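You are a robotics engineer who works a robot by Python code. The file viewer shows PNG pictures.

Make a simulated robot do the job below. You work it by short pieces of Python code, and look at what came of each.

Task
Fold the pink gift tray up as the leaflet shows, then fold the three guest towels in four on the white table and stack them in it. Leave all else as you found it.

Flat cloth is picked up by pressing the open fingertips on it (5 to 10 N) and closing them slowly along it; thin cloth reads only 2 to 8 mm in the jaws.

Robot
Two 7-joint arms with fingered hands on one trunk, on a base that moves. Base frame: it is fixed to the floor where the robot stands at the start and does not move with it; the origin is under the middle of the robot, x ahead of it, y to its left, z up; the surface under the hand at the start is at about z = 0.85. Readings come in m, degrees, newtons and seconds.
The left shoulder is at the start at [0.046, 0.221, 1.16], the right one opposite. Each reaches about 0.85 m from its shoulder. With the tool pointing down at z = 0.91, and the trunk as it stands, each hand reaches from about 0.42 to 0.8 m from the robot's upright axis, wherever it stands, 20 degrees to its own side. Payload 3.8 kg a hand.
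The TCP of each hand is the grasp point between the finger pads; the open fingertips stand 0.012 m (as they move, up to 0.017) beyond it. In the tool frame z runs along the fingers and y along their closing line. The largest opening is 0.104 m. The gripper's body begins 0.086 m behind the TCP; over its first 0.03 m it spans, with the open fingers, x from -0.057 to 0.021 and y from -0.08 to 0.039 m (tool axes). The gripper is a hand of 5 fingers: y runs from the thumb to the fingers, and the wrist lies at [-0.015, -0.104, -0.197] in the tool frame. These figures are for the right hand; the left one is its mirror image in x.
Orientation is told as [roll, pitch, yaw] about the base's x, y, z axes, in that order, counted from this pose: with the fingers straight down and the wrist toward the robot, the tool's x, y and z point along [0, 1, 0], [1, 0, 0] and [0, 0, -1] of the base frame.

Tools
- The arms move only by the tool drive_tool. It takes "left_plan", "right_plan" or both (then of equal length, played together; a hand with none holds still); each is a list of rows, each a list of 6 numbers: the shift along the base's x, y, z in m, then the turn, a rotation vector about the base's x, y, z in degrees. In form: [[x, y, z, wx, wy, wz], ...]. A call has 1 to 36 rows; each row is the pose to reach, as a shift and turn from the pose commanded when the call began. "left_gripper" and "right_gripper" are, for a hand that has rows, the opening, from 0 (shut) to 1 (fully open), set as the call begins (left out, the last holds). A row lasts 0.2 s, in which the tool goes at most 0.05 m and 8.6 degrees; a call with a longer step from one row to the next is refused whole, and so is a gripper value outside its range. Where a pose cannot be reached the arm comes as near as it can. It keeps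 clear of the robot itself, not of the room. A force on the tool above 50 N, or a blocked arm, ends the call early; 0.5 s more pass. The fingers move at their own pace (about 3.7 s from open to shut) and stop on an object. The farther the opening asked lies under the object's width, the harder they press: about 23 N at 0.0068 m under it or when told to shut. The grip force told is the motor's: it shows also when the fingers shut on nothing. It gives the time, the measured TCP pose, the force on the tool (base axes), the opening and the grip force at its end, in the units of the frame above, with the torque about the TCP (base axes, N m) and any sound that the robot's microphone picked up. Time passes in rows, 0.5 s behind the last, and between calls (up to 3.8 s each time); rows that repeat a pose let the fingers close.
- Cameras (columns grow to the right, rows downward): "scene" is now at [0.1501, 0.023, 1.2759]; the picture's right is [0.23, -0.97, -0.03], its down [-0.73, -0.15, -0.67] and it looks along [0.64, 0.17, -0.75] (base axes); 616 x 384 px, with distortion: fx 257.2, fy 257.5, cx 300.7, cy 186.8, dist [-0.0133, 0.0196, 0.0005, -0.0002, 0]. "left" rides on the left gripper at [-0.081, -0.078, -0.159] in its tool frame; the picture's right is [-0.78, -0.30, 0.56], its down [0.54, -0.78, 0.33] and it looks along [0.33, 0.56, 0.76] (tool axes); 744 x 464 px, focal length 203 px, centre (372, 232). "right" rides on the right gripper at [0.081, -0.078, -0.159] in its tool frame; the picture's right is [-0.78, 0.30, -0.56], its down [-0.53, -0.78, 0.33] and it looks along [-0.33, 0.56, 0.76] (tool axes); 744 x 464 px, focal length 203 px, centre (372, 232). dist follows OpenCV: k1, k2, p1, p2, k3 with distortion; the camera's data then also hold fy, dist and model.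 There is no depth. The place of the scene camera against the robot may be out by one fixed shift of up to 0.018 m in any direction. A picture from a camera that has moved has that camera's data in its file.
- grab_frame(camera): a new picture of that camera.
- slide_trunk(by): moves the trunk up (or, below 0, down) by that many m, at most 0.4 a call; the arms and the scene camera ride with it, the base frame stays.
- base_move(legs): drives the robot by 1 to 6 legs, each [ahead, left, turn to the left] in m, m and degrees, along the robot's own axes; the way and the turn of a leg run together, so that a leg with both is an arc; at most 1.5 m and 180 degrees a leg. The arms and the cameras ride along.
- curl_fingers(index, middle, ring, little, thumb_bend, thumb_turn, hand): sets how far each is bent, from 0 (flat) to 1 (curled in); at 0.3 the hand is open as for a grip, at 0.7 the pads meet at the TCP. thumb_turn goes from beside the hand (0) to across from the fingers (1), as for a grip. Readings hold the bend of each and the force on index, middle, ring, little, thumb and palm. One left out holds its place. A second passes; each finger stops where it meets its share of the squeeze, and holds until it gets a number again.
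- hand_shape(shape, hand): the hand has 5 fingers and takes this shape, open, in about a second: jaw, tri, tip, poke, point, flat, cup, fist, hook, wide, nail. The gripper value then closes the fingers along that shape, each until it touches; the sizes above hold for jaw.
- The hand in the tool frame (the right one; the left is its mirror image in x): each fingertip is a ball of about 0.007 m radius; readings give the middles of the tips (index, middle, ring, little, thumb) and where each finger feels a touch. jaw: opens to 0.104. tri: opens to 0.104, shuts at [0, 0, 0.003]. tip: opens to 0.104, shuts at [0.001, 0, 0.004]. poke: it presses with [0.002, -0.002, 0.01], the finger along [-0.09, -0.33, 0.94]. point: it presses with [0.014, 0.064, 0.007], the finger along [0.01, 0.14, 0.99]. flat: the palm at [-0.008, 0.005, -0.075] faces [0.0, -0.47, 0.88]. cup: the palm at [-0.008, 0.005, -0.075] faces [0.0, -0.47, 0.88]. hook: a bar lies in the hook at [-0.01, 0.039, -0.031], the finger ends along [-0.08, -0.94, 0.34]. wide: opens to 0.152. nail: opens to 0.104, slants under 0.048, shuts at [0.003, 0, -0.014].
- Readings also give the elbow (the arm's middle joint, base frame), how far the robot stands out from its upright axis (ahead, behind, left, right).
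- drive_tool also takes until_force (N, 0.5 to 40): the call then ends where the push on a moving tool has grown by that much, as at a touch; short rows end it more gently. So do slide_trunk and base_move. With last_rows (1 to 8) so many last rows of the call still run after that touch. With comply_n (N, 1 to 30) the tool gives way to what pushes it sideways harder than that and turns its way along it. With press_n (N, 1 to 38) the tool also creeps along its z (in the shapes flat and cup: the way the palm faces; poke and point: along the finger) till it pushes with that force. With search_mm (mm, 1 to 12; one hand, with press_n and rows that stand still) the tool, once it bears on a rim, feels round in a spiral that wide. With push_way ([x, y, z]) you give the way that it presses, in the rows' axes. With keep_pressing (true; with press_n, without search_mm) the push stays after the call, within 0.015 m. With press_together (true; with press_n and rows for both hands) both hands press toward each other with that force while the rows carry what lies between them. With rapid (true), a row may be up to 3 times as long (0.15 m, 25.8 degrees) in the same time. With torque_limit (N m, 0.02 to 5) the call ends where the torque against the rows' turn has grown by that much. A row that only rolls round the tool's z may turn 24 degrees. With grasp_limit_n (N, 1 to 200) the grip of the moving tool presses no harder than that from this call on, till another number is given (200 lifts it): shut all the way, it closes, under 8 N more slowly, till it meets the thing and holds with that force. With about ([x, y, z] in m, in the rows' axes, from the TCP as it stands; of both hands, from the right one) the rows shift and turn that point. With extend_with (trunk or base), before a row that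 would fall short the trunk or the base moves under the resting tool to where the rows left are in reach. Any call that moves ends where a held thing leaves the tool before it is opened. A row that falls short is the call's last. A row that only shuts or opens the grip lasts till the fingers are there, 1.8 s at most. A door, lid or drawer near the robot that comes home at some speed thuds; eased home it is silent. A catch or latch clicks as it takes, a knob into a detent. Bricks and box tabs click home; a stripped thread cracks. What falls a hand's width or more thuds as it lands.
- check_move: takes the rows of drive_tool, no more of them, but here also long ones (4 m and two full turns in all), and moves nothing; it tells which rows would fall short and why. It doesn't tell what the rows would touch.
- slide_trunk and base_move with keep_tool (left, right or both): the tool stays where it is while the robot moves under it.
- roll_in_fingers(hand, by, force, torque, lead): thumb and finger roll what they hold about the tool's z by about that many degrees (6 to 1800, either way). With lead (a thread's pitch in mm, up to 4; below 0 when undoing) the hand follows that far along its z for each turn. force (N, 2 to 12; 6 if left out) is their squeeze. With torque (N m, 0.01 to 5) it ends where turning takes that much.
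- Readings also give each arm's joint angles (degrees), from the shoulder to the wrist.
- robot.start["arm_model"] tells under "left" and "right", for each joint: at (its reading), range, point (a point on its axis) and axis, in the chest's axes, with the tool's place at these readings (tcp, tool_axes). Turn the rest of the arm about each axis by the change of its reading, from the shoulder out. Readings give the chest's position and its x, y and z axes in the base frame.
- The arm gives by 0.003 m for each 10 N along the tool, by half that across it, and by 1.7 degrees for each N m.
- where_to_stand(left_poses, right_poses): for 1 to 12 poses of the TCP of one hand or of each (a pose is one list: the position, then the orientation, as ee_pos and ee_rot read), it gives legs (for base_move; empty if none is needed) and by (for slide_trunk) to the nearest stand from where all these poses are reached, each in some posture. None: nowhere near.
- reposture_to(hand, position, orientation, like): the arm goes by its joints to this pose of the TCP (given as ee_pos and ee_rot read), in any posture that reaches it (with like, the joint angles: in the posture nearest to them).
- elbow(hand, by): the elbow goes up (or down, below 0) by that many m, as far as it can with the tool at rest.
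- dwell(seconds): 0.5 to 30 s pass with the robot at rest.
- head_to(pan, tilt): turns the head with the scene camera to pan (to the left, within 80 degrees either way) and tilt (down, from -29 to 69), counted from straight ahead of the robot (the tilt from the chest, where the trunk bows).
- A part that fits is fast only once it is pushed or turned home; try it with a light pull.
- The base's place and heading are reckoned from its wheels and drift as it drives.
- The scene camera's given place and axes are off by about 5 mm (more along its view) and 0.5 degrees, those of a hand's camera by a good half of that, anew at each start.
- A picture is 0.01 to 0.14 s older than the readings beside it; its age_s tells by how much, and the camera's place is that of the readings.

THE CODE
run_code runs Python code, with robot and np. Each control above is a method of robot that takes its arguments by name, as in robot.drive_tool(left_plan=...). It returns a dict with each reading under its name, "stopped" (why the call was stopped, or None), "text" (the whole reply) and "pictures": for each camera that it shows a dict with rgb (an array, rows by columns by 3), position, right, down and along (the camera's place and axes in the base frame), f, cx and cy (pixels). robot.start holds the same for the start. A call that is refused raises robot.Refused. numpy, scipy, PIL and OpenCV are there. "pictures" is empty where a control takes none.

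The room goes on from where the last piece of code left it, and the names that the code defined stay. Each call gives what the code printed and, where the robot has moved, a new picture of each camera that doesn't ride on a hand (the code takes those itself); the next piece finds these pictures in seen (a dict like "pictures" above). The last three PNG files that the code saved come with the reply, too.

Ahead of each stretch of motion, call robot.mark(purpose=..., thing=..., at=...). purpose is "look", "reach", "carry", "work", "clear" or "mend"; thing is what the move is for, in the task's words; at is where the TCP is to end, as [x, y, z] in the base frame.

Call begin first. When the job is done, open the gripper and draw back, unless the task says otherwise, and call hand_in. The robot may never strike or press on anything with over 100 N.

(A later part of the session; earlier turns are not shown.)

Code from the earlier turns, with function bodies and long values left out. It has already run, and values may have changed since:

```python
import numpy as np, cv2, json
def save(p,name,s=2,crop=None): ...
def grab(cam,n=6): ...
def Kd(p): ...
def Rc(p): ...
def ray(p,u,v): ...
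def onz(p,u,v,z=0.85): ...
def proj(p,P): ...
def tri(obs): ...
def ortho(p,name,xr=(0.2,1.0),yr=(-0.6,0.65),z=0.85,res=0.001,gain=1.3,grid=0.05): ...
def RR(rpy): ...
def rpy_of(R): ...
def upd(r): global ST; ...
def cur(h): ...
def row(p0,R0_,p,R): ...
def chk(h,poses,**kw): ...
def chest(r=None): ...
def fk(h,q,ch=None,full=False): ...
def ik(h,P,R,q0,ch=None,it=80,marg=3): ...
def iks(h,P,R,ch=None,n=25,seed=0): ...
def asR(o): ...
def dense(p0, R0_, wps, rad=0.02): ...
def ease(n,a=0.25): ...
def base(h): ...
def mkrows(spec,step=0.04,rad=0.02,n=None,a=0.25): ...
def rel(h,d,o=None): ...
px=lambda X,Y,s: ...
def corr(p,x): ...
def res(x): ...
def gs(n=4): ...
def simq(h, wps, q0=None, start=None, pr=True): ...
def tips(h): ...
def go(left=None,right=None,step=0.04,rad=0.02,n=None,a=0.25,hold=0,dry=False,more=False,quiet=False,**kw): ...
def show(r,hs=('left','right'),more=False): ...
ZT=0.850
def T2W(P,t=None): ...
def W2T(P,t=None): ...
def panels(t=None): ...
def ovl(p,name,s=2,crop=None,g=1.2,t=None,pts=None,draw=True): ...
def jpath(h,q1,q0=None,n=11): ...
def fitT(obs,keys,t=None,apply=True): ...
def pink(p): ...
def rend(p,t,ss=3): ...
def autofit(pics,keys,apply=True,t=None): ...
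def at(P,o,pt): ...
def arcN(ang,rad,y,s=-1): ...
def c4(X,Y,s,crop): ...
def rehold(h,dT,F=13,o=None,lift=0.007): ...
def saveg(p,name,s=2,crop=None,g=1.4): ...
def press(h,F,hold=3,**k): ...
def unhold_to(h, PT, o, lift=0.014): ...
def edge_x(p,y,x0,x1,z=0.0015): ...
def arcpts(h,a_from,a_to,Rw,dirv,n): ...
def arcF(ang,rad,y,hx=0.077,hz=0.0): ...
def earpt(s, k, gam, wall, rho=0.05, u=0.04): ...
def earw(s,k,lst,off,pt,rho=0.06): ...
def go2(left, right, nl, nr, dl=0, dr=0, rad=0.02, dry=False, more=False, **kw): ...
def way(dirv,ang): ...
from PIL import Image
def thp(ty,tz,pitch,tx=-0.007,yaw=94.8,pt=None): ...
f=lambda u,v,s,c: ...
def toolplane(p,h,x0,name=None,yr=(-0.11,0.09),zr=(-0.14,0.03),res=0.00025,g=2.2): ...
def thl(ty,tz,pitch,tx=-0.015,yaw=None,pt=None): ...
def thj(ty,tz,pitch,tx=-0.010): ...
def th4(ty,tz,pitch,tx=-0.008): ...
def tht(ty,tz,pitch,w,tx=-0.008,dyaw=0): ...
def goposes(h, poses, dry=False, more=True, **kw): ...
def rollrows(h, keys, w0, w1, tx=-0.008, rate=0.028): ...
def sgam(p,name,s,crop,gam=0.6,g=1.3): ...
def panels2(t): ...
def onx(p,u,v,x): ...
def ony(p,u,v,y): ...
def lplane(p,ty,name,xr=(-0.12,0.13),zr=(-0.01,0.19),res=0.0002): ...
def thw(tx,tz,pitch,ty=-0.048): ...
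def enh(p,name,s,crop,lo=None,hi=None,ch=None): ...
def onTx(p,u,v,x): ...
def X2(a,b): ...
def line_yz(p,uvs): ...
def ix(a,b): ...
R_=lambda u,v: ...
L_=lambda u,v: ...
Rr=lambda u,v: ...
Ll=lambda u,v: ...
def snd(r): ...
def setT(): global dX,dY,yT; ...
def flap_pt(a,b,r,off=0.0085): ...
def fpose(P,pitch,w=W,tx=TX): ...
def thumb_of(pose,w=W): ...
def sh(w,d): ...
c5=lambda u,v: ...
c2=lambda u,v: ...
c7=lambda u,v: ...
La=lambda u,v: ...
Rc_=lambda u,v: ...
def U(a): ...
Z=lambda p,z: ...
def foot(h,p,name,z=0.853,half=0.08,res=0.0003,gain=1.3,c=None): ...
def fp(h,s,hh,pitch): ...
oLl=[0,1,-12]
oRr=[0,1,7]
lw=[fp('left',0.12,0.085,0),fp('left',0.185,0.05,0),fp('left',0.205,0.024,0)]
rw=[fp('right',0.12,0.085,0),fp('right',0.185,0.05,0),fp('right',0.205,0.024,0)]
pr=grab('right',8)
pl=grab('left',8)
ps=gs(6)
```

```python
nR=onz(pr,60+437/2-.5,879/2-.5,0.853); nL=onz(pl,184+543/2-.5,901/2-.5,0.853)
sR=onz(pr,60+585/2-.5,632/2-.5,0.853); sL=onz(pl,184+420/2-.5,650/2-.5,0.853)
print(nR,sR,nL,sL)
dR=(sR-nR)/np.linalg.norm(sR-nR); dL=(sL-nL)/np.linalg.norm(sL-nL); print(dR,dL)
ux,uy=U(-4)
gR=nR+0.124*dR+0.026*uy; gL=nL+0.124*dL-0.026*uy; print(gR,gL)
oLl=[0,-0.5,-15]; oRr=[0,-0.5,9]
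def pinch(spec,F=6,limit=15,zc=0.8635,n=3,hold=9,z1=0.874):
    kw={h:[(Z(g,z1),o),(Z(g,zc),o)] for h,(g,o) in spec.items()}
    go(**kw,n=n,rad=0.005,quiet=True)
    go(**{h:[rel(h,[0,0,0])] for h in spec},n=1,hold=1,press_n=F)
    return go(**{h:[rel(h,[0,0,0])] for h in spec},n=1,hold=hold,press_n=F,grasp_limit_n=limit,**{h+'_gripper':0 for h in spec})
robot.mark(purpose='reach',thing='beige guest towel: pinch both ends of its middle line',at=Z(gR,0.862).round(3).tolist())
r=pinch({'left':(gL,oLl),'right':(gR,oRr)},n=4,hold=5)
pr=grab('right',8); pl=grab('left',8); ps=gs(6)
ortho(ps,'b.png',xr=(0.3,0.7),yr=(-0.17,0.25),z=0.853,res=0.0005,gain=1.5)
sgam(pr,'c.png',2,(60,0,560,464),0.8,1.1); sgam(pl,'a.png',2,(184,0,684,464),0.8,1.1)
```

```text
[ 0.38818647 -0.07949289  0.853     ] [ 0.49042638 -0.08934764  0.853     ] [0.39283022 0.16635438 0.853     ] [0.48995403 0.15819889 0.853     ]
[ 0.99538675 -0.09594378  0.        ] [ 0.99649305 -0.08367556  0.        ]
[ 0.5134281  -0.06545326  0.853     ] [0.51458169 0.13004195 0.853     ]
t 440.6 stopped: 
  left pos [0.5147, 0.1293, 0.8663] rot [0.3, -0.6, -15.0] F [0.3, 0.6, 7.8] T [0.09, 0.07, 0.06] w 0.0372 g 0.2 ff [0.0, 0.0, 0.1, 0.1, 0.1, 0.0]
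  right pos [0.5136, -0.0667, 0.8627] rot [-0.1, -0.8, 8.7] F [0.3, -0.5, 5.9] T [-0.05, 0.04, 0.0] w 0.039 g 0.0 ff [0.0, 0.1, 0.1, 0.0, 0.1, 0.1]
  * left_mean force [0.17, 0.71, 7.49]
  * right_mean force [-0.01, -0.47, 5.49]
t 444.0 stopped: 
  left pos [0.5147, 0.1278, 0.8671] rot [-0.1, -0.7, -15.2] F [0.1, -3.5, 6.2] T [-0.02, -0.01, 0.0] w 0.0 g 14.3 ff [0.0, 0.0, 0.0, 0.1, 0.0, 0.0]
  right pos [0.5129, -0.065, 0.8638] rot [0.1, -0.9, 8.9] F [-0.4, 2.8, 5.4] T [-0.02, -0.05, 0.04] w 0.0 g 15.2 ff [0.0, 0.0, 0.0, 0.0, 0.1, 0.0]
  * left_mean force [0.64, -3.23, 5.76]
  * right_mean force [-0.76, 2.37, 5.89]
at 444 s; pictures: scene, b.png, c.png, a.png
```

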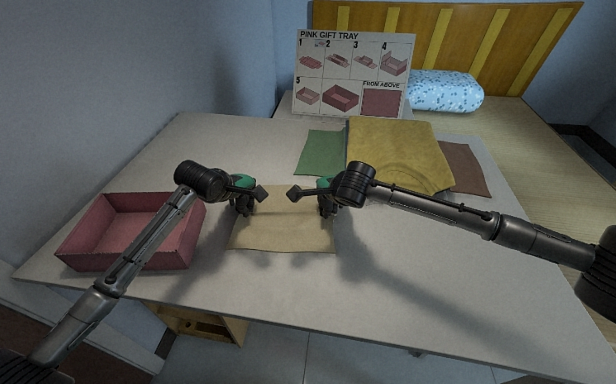

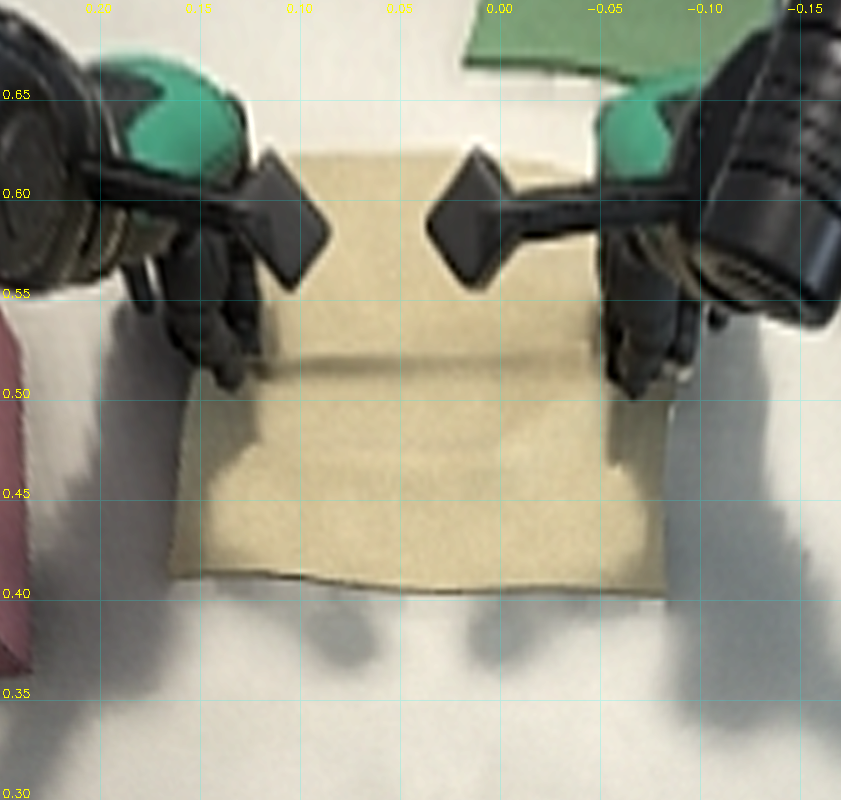

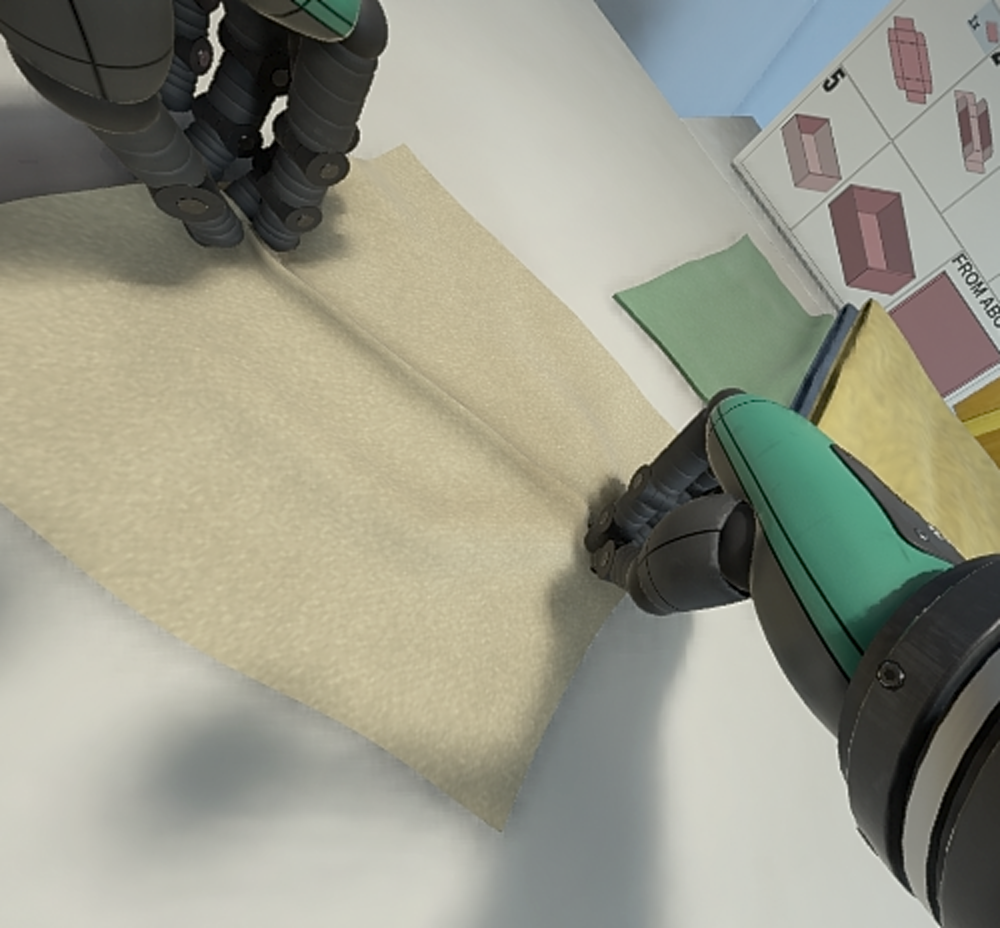

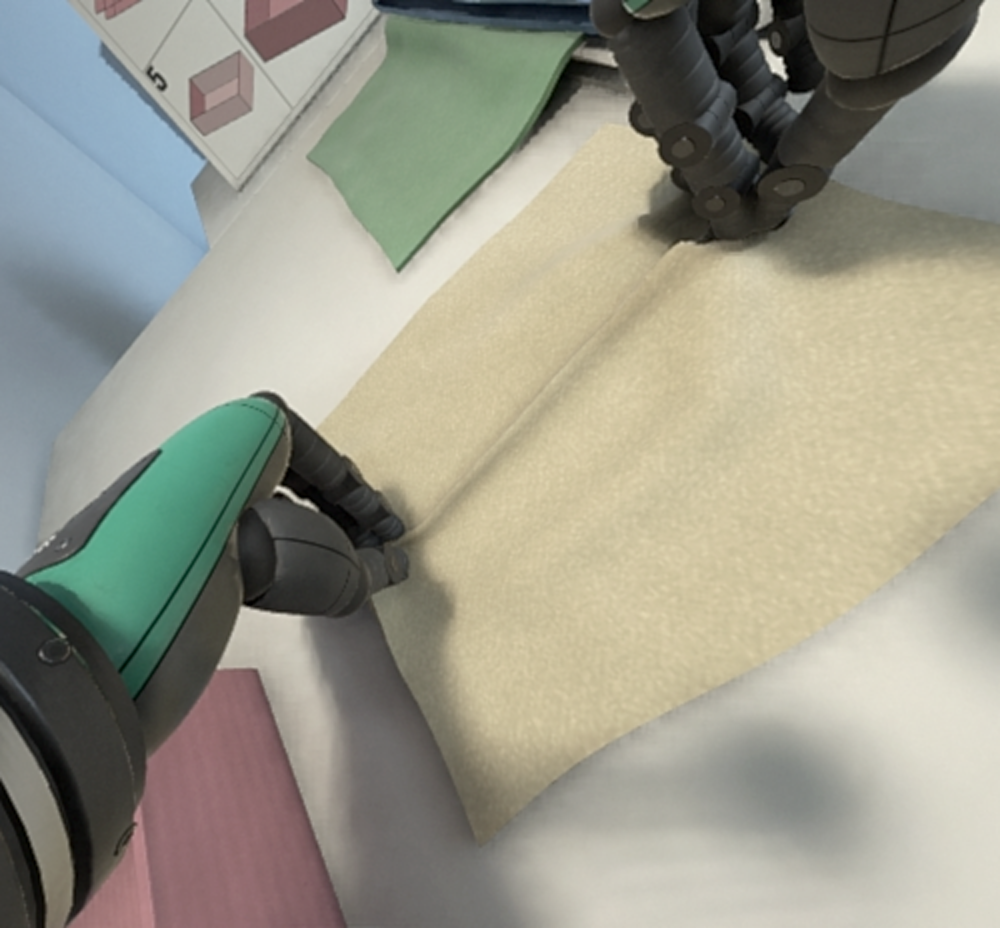

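```python
yl,yr=0.1275,-0.0635
def both(x,hh,pt,dy=0.0): return (Z([x,yl+dy],ZT+hh),[0,pt,-15]),(Z([x,yr+dy],ZT+hh),[0,pt,9])
def two(seq): 
    P=[both(*s) for s in seq]; return dict(left=[p[0] for p in P],right=[p[1] for p in P])
robot.mark(purpose='work',thing='beige guest towel: first fold, lift by the middle line and lay it down doubled',at=[0.405,yr,0.876])
r=go(**two([(0.517,0.05,-1),(0.55,0.138,-5)]),step=0.022,rad=0.03)
pr=grab('right',8); pl=grab('left',8); ps=gs(6)
sgam(ps,'b.png',5,(190,120,390,280),0.7,1.3)
sgam(pr,'c.png',2,(60,0,560,464),0.8,1.1); sgam(pl,'a.png',2,(184,0,684,464),0.8,1.1)
```

```text
t 445.9 stopped: 
  left pos [0.5499, 0.1271, 0.9858] rot [0.1, -4.7, -15.2] F [-0.1, -0.8, -0.5] T [0.05, -0.03, 0.04] w 0.0 g 14.7 ff [0.1, 0.0, 0.1, 0.0, 0.1, 0.0]
  right pos [0.55, -0.065, 0.987] rot [0.0, -4.9, 8.8] F [-0.1, 0.6, -0.2] T [-0.02, -0.02, -0.01] w 0.0 g 15.1 ff [0.0, 0.0, 0.0, 0.0, 0.0, 0.0]
at 447 s; pictures: scene, b.png, c.png, a.png
```

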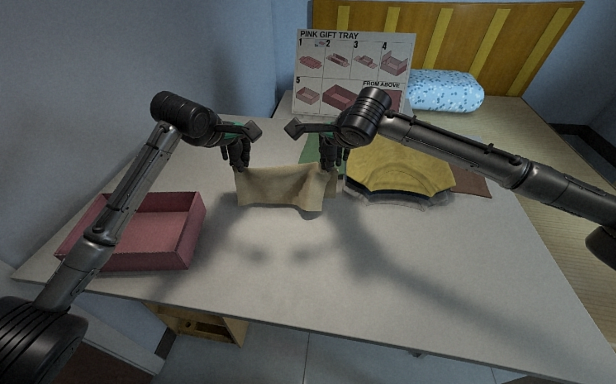

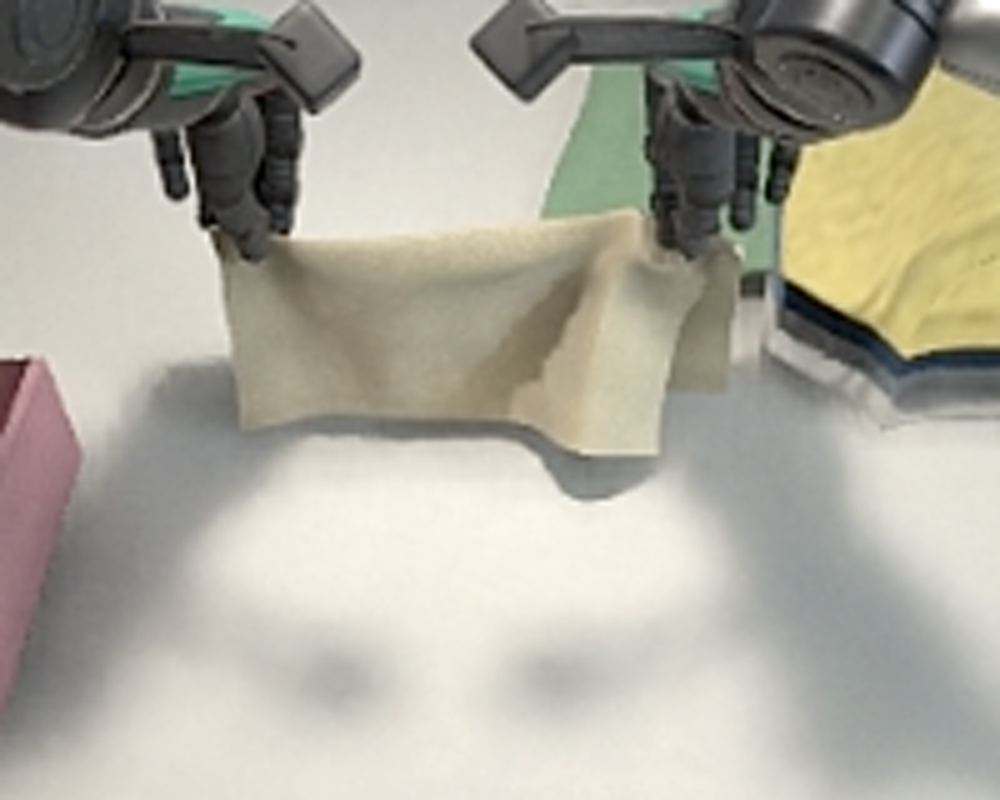

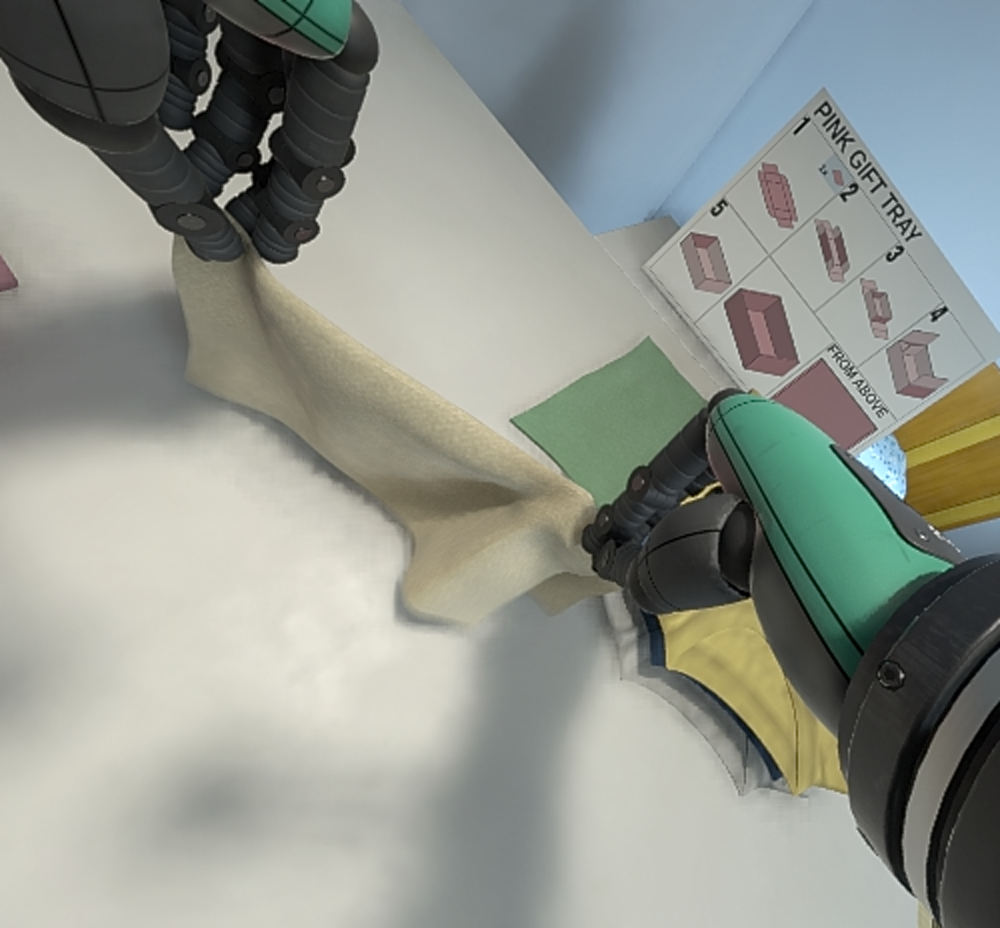

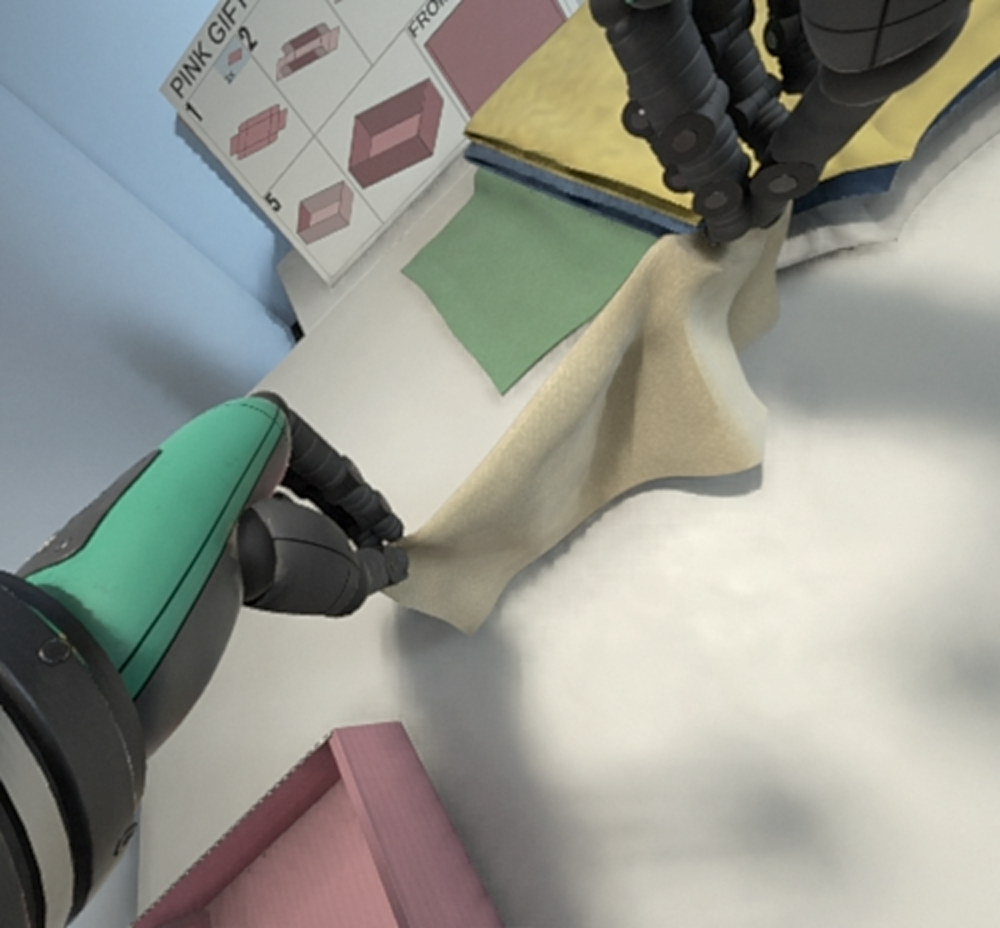

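```python
r=go(left=[(Z([0.58,yl+0.001],0.988),[0,-5,-15])],right=[(Z([0.578,yr-0.002],0.989),[16,-5,6])],n=4)
pr=grab('right',8); pl=grab('left',8); ps=gs(6)
sgam(ps,'b.png',5,(190,120,390,280),0.7,1.3)
sgam(pl,'a.png',3,(350,20,650,330),0.8,1.1)
```

```text
t 448.3 stopped: 
  left pos [0.5799, 0.1281, 0.9857] rot [0.1, -4.7, -15.3] F [0.0, -0.9, -0.5] T [0.06, -0.02, 0.03] w 0.0 g 14.7 ff [0.0, 0.0, 0.1, 0.0, 0.0, 0.1]
  right pos [0.5783, -0.0667, 0.9868] rot [16.2, -5.1, 6.0] F [-0.4, 0.6, -0.1] T [-0.03, -0.06, -0.03] w 0.0 g 15.3 ff [0.0, 0.1, 0.1, 0.0, 0.0, 0.0]
at 449 s; pictures: scene, b.png, a.png
```

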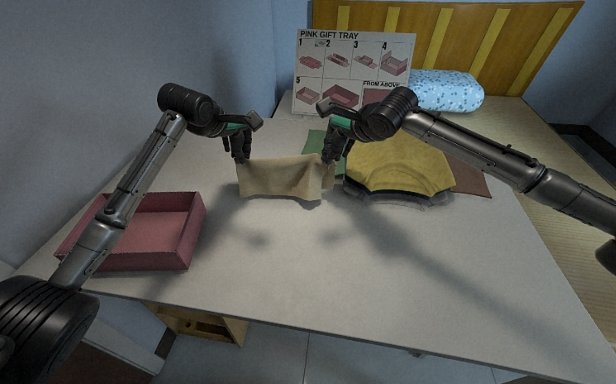

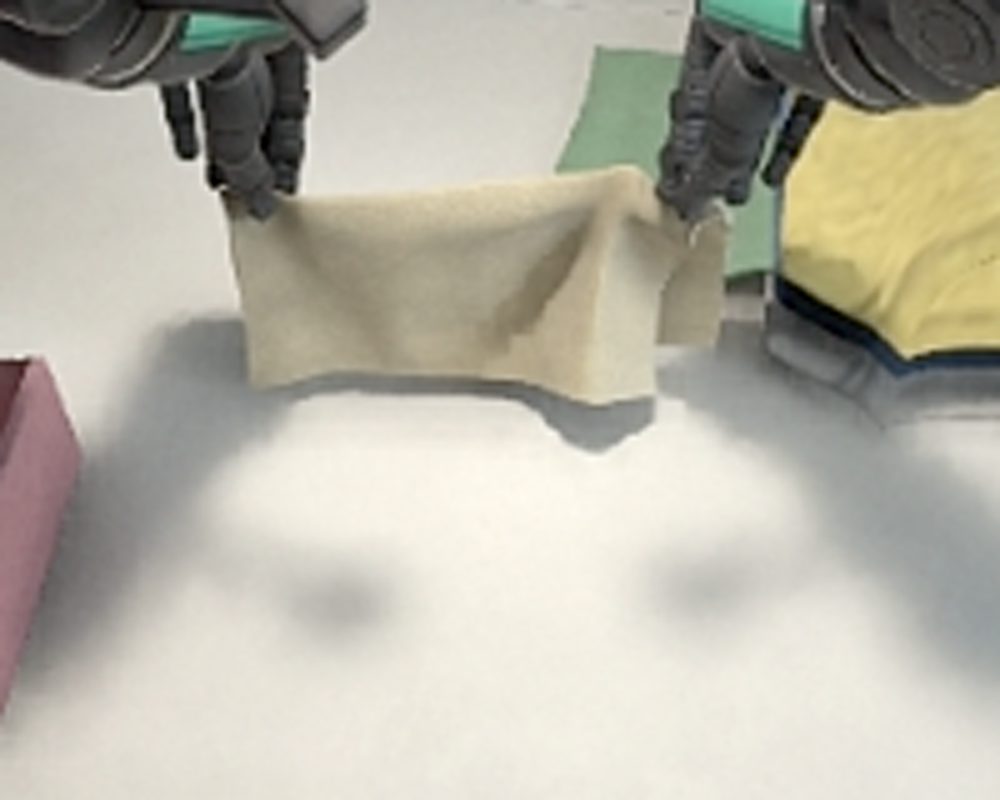

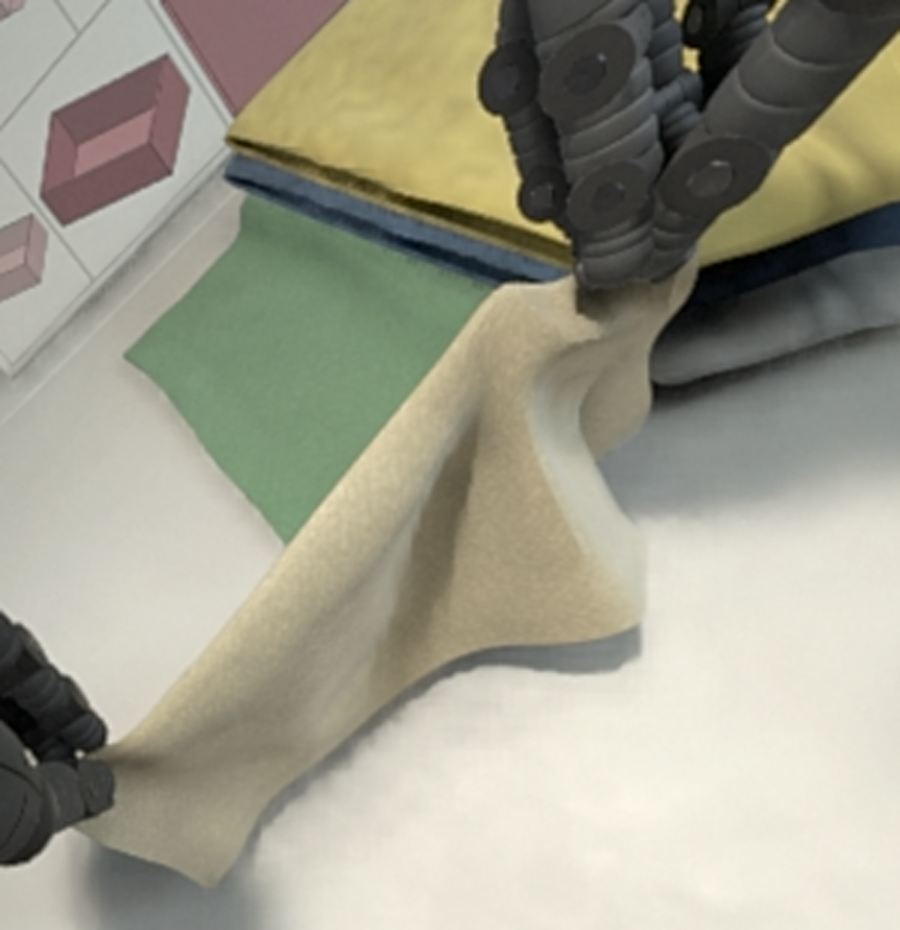

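```python
r=go(**two([(0.535,0.108,-10),(0.47,0.05,-22),(0.435,0.03,-30),(0.40,0.026,-33)]),step=0.018,rad=0.03)
pr=grab('right',8); pl=grab('left',8); ps=gs(6)
ortho(ps,'b.png',xr=(0.3,0.62),yr=(-0.17,0.25),z=0.855,res=0.0004,gain=1.5)
sgam(pr,'c.png',2,(60,60,560,400),0.8,1.1); sgam(pl,'a.png',2,(184,60,684,400),0.8,1.1)
```

```text
t 453.3 stopped: 
  left pos [0.4001, 0.1278, 0.8741] rot [0.0, -32.7, -15.1] F [0.5, -0.5, 0.2] T [0.06, 0.02, 0.05] w 0.0 g 15.2 ff [0.0, 0.0, 0.1, 0.1, 0.0, 0.1]
  right pos [0.4008, -0.0655, 0.8744] rot [-0.1, -33.0, 8.9] F [-0.3, 0.1, -0.1] T [-0.01, -0.05, -0.01] w 0.0 g 15.1 ff [0.1, 0.0, 0.1, 0.0, 0.1, 0.0]
at 453 s; pictures: scene, b.png, c.png, a.png
```

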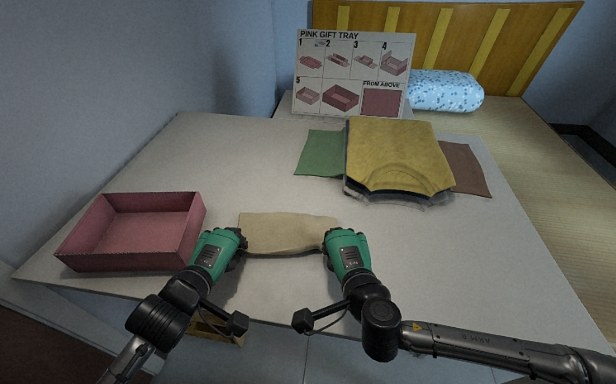

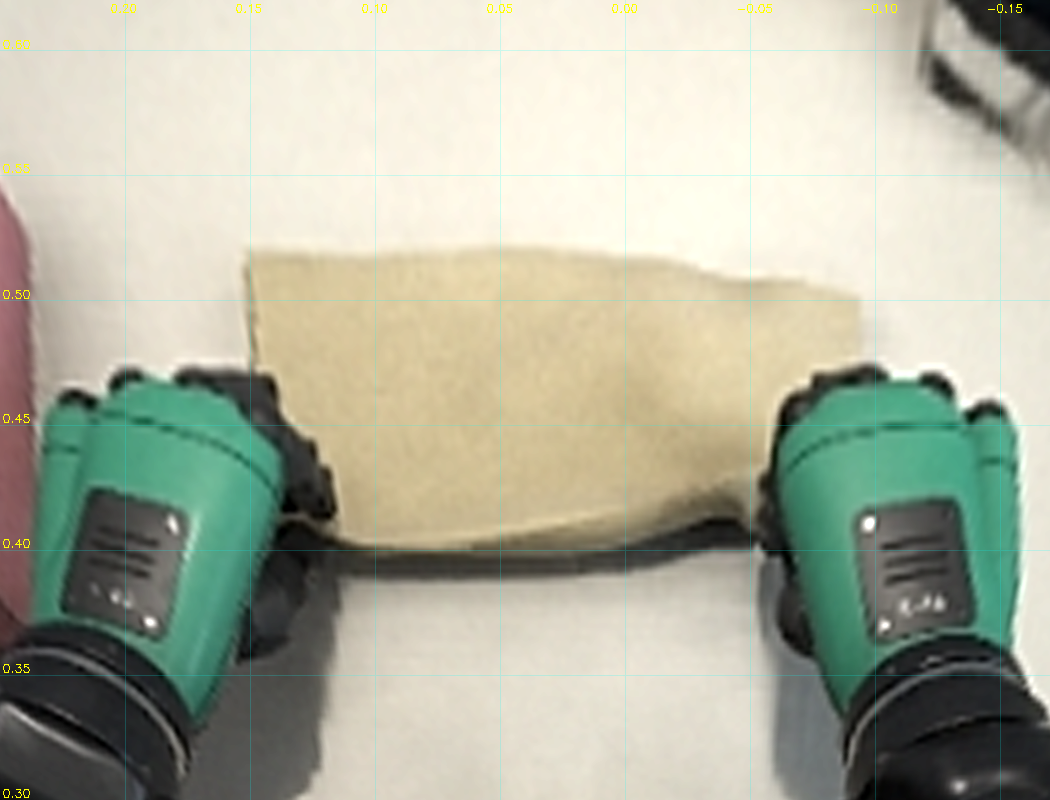

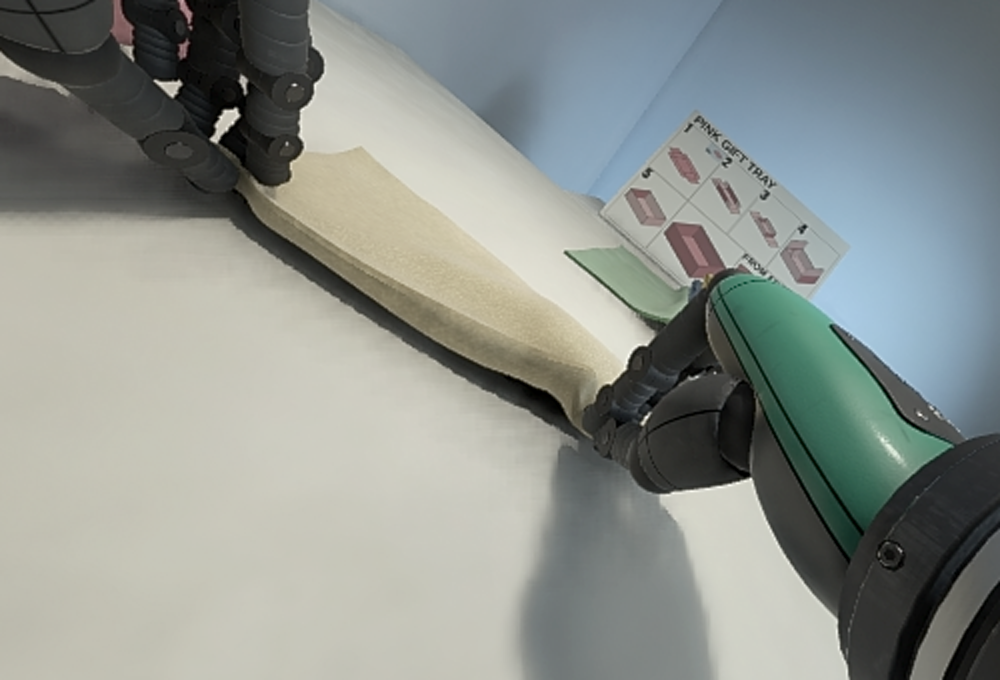

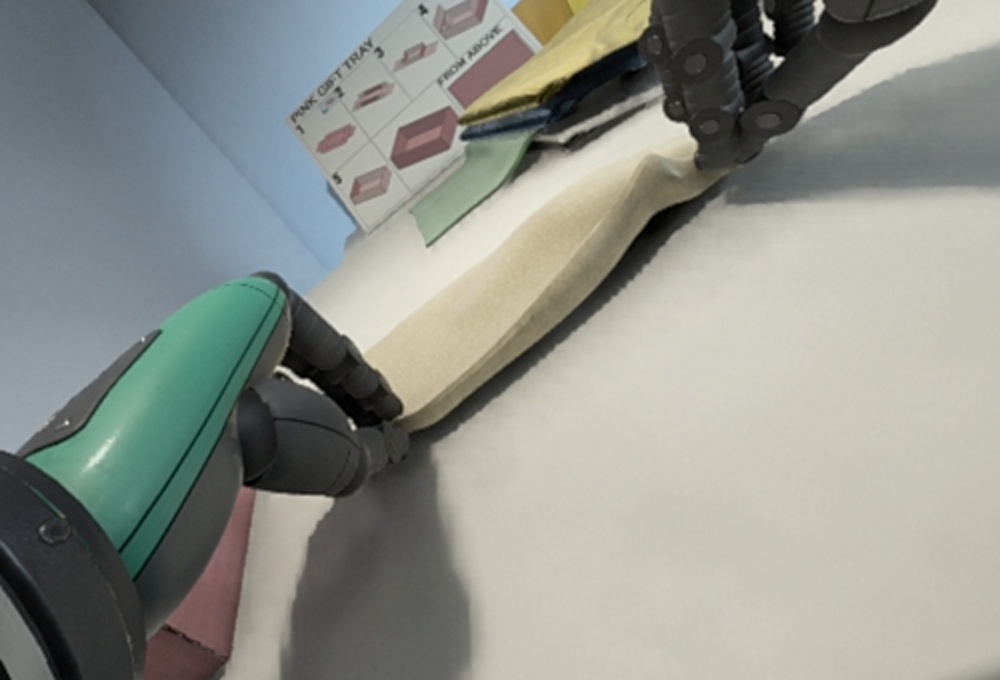

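```python
robot.mark(purpose='clear',thing='beige guest towel',at=[0.385,yr,0.90])
r=go(**two([(0.395,0.032,-33),(0.38,0.042,-33)]),n=5,rad=0.005,left_gripper=0.52,right_gripper=0.52,quiet=True)
lw=[both(0.375,0.08,-25)[0],((0.44,0.10,0.97),[0,-5,-60]),((0.46,0.06,0.95),[0,0,-90])]
rw=[both(0.375,0.08,-25)[1],((0.45,-0.27,1.0),[0,-15,10])]
simq('left',lw); simq('right',rw)
robot.mark(purpose='reach',thing='beige guest towel: middle of the doubled strip',at=[0.46,0.03,0.868])
r=go2(lw,rw,nl=14,nr=11)
pl=grab('left',8); ps=gs(6)
ortho(ps,'b.png',xr=(0.3,0.62),yr=(-0.17,0.25),z=0.856,res=0.0004,gain=1.5)
ortho(pl,'c.png',xr=(0.3,0.62),yr=(-0.17,0.25),z=0.856,res=0.0004,gain=1.0)
sgam(pl,'a.png',2,(184,60,684,460),0.8,1.1)
```

```text
[0.375 0.128 0.93 ] [  0. -25. -15.] q [-20.  28. -16. 137.  -2. -47.  23.] elb [-0.07  0.35  1.  ] err 0.0
[0.44 0.1  0.97] [  0.  -5. -60.] q [ 31.  40. -32. 110.  65. -70. -20.] elb [0.14 0.4  1.06] err 0.0
[0.46 0.06 0.95] [  0.   0. -90.] q [ 46.  27. -42.  88.  77. -83. -51.] elb [0.2  0.34 1.08] err 0.0
[ 0.375 -0.064  0.93 ] [  0. -25.   9.] q [ 37.  50. -78. 134. -18. -73.  81.] elb [ 0.12 -0.43  1.09] err 0.0
[ 0.45 -0.27  1.  ] [ -0. -15.  10.] q [ 52.  85. -66. 128.  36. -40.  56.] elb [ 0.05 -0.51  1.23] err 0.0
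t 457.9 stopped: 
  left pos [0.4594, 0.0598, 0.9472] rot [0.1, 0.1, -90.4] F [0.2, -0.2, -0.4] T [0.02, 0.05, -0.01] w 0.0538 g 0.0 ff [0.0, 0.1, 0.0, 0.0, 0.0, 0.1]
  right pos [0.4507, -0.2717, 0.9983] rot [0.0, -15.4, 9.8] F [-0.3, 0.1, -0.2] T [-0.01, -0.05, -0.03] w 0.0541 g 0.0 ff [0.0, 0.1, 0.0, 0.0, 0.0, 0.0]
at 458 s; pictures: scene, b.png, c.png, a.png
```

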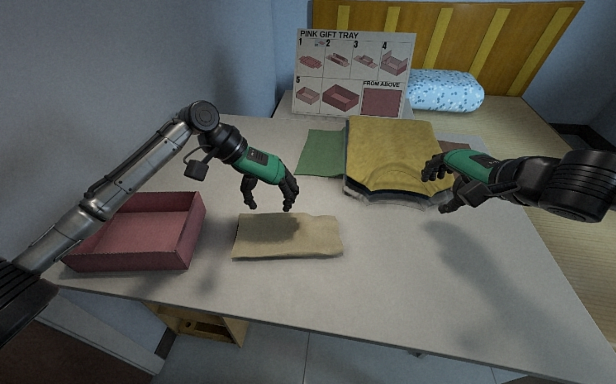

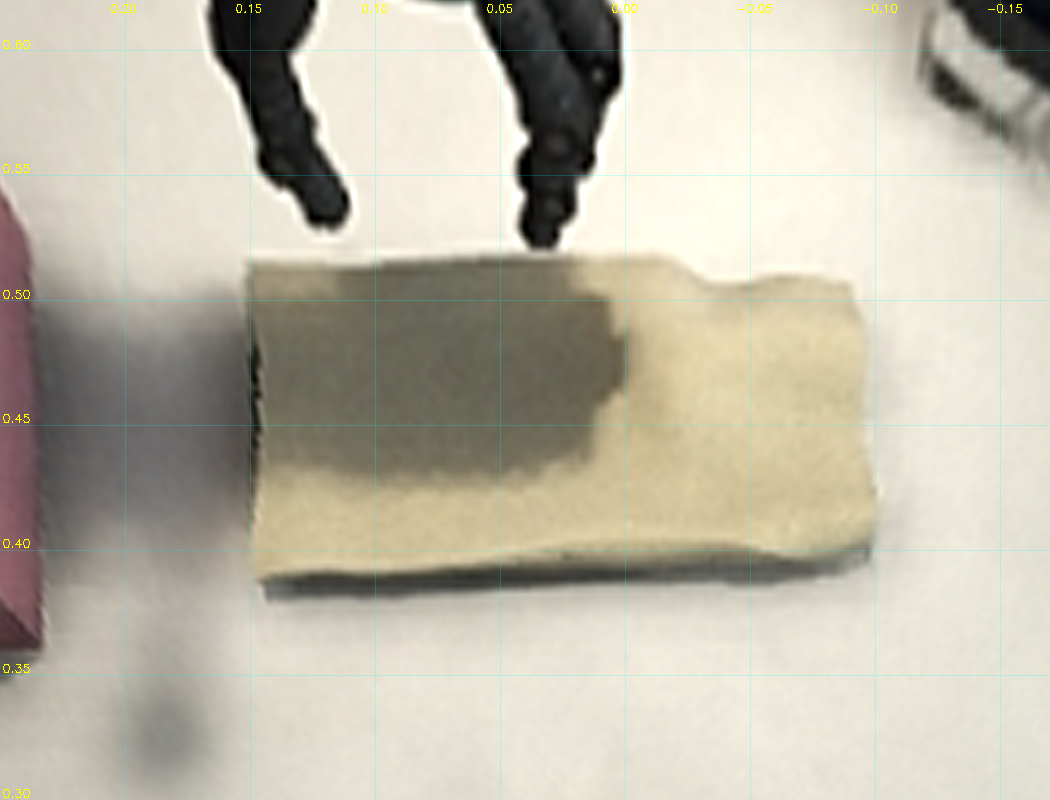

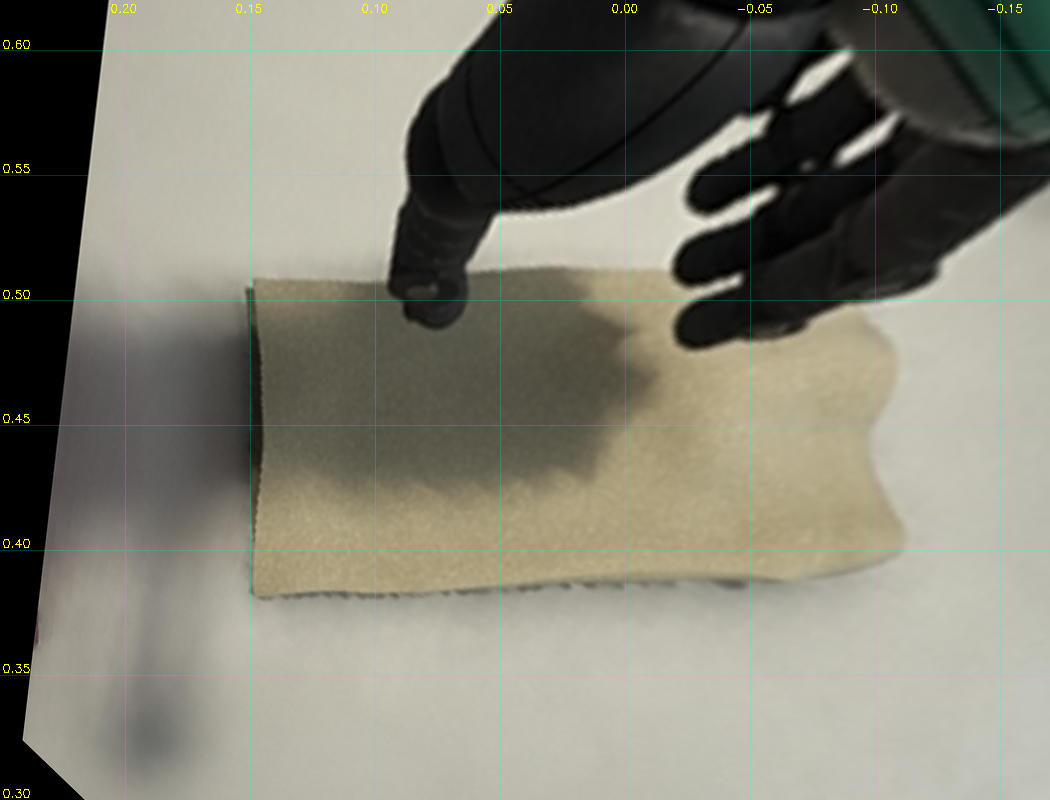

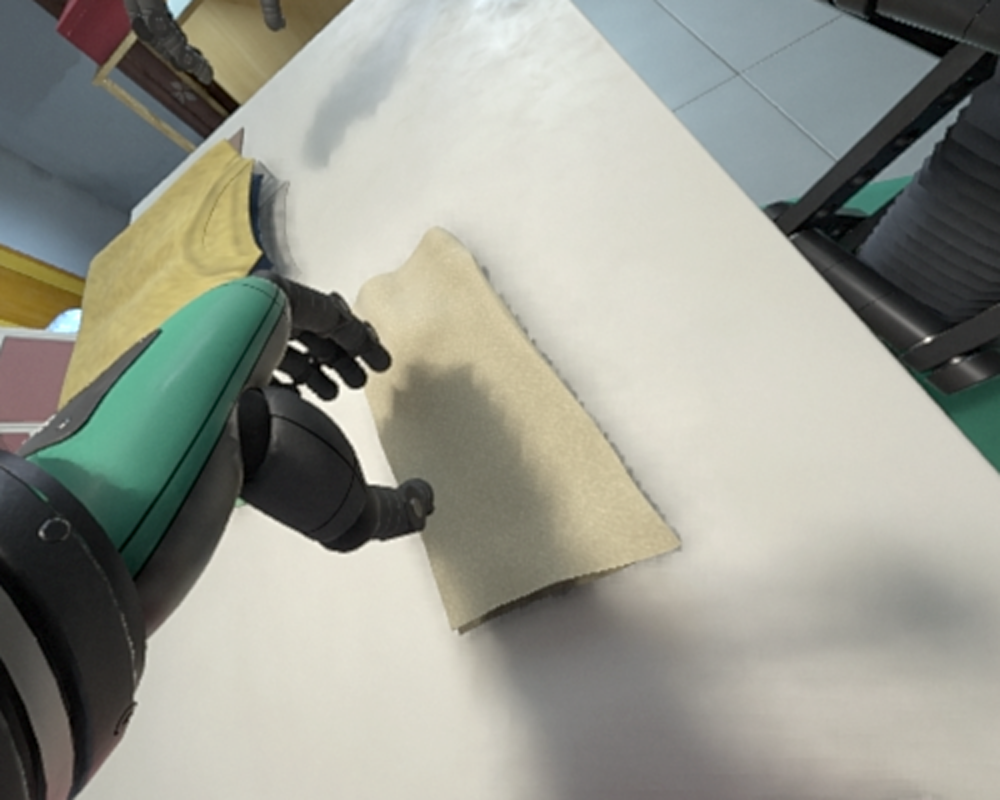

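```python
pr=grab('right',10)
uv=proj(pr,[0.45,-0.07,0.86])[0]; print(uv)
u,v=int(uv[0]),int(uv[1])
sgam(pr,'c.png',7,(max(0,u-75),max(0,v-65),u+75,v+65),0.8,1.1)
sgam(ps,'b.png',10,(270,200,360,270),0.7,1.3)
```

```text
[163.09826608 214.10904697]
at 458 s; pictures: c.png, b.png
```

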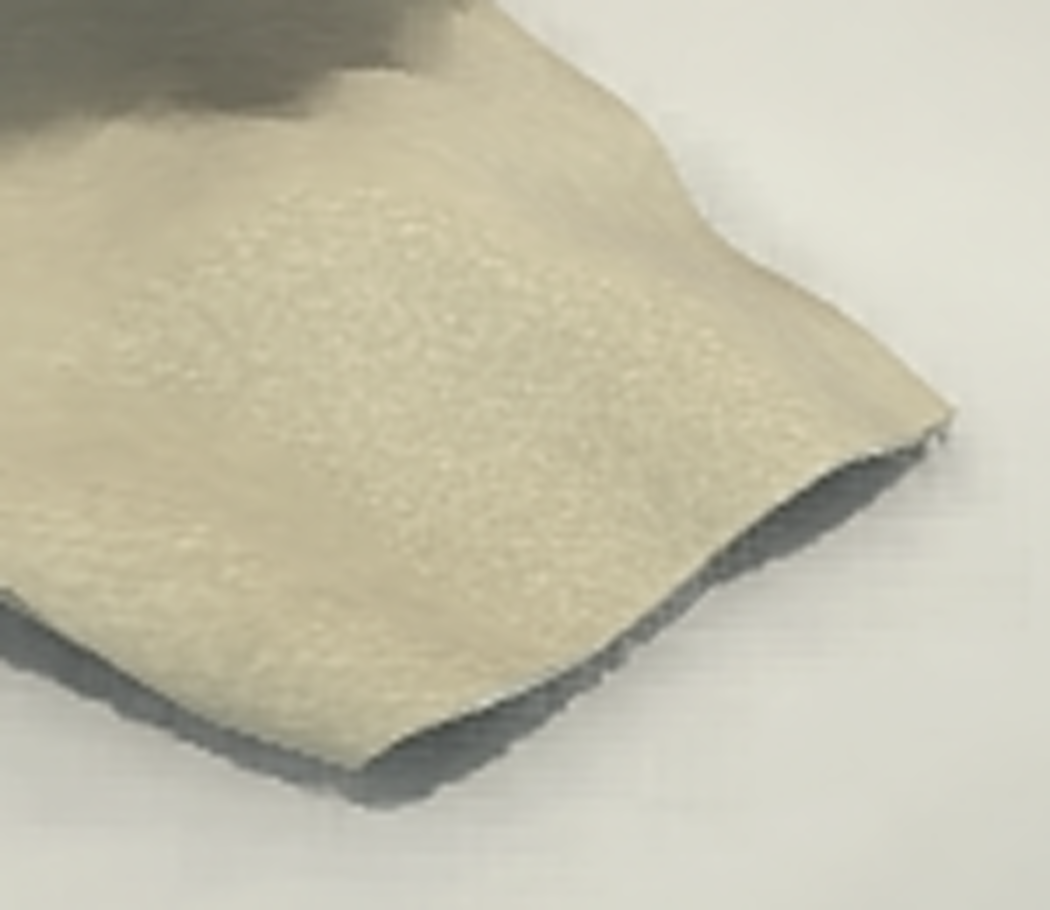

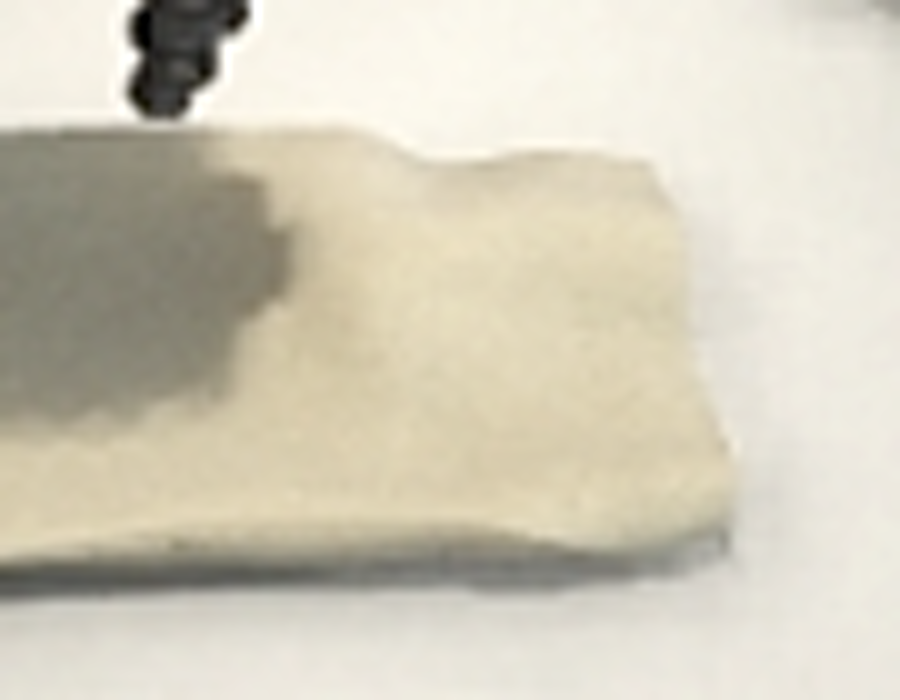

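```python
oL2=[0,-0.5,-89]
g2=np.array([0.445,0.027,0])
robot.mark(purpose='reach',thing='beige guest towel: pinch the middle of the doubled strip',at=Z(g2,0.867).round(3).tolist())
r=pinch({'left':(g2,oL2)},F=7,zc=0.868,z1=0.895,n=6,hold=5)
pl=grab('left',6); sgam(pl,'a.png',3,(234,120,584,420),0.8,1.1)
robot.mark(purpose='work',thing='beige guest towel: second fold, lift by the middle',at=[0.445,-0.04,0.99])
r=go(left=[(Z(g2,0.91),oL2),(Z(g2+[0,-0.06,0],0.992),[0,-4,-89])],step=0.022,rad=0.03)
pr=grab('right',8); ps=gs(6)
sgam(ps,'b.png',6,(220,130,380,270),0.7,1.3)
uv=proj(pr,[0.445,-0.033,0.93])[0]; u,v=int(uv[0]),int(uv[1])
sgam(pr,'c.png',4,(max(0,u-130),max(0,v-110),u+130,v+110),0.8,1.1)
```

```text
t 460.2 stopped: 
  left pos [0.4451, 0.0263, 0.869] rot [0.3, -0.8, -89.2] F [0.5, 1.3, 6.4] T [-0.01, 0.01, 0.02] w 0.0546 g 0.0 ff [0.0, 0.0, 0.0, 0.1, 0.0, 0.1]
  * left_mean force [0.38, 0.93, 6.52]
  * right_mean force [-0.28, 0.2, -0.1]
t 464.1 stopped: 
  left pos [0.4453, 0.0259, 0.8697] rot [0.3, -0.6, -89.3] F [1.5, -0.6, 6.5] T [0.07, 0.0, -0.02] w 0.0013 g 14.8 ff [0.0, 0.0, 0.1, 0.0, 0.0, 0.1]
  * left_mean force [0.96, -0.54, 6.96]
  * right_mean force [-0.27, 0.2, -0.12]
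t 466.1 stopped: 
  left pos [0.4449, -0.0337, 0.9905] rot [0.1, -4.1, -89.3] F [0.1, -0.3, -0.8] T [0.01, 0.04, -0.05] w 0.0 g 15.3 ff [0.0, 0.0, 0.0, 0.0, 0.0, 0.0]
at 466 s; pictures: scene, a.png, b.png, c.png
```

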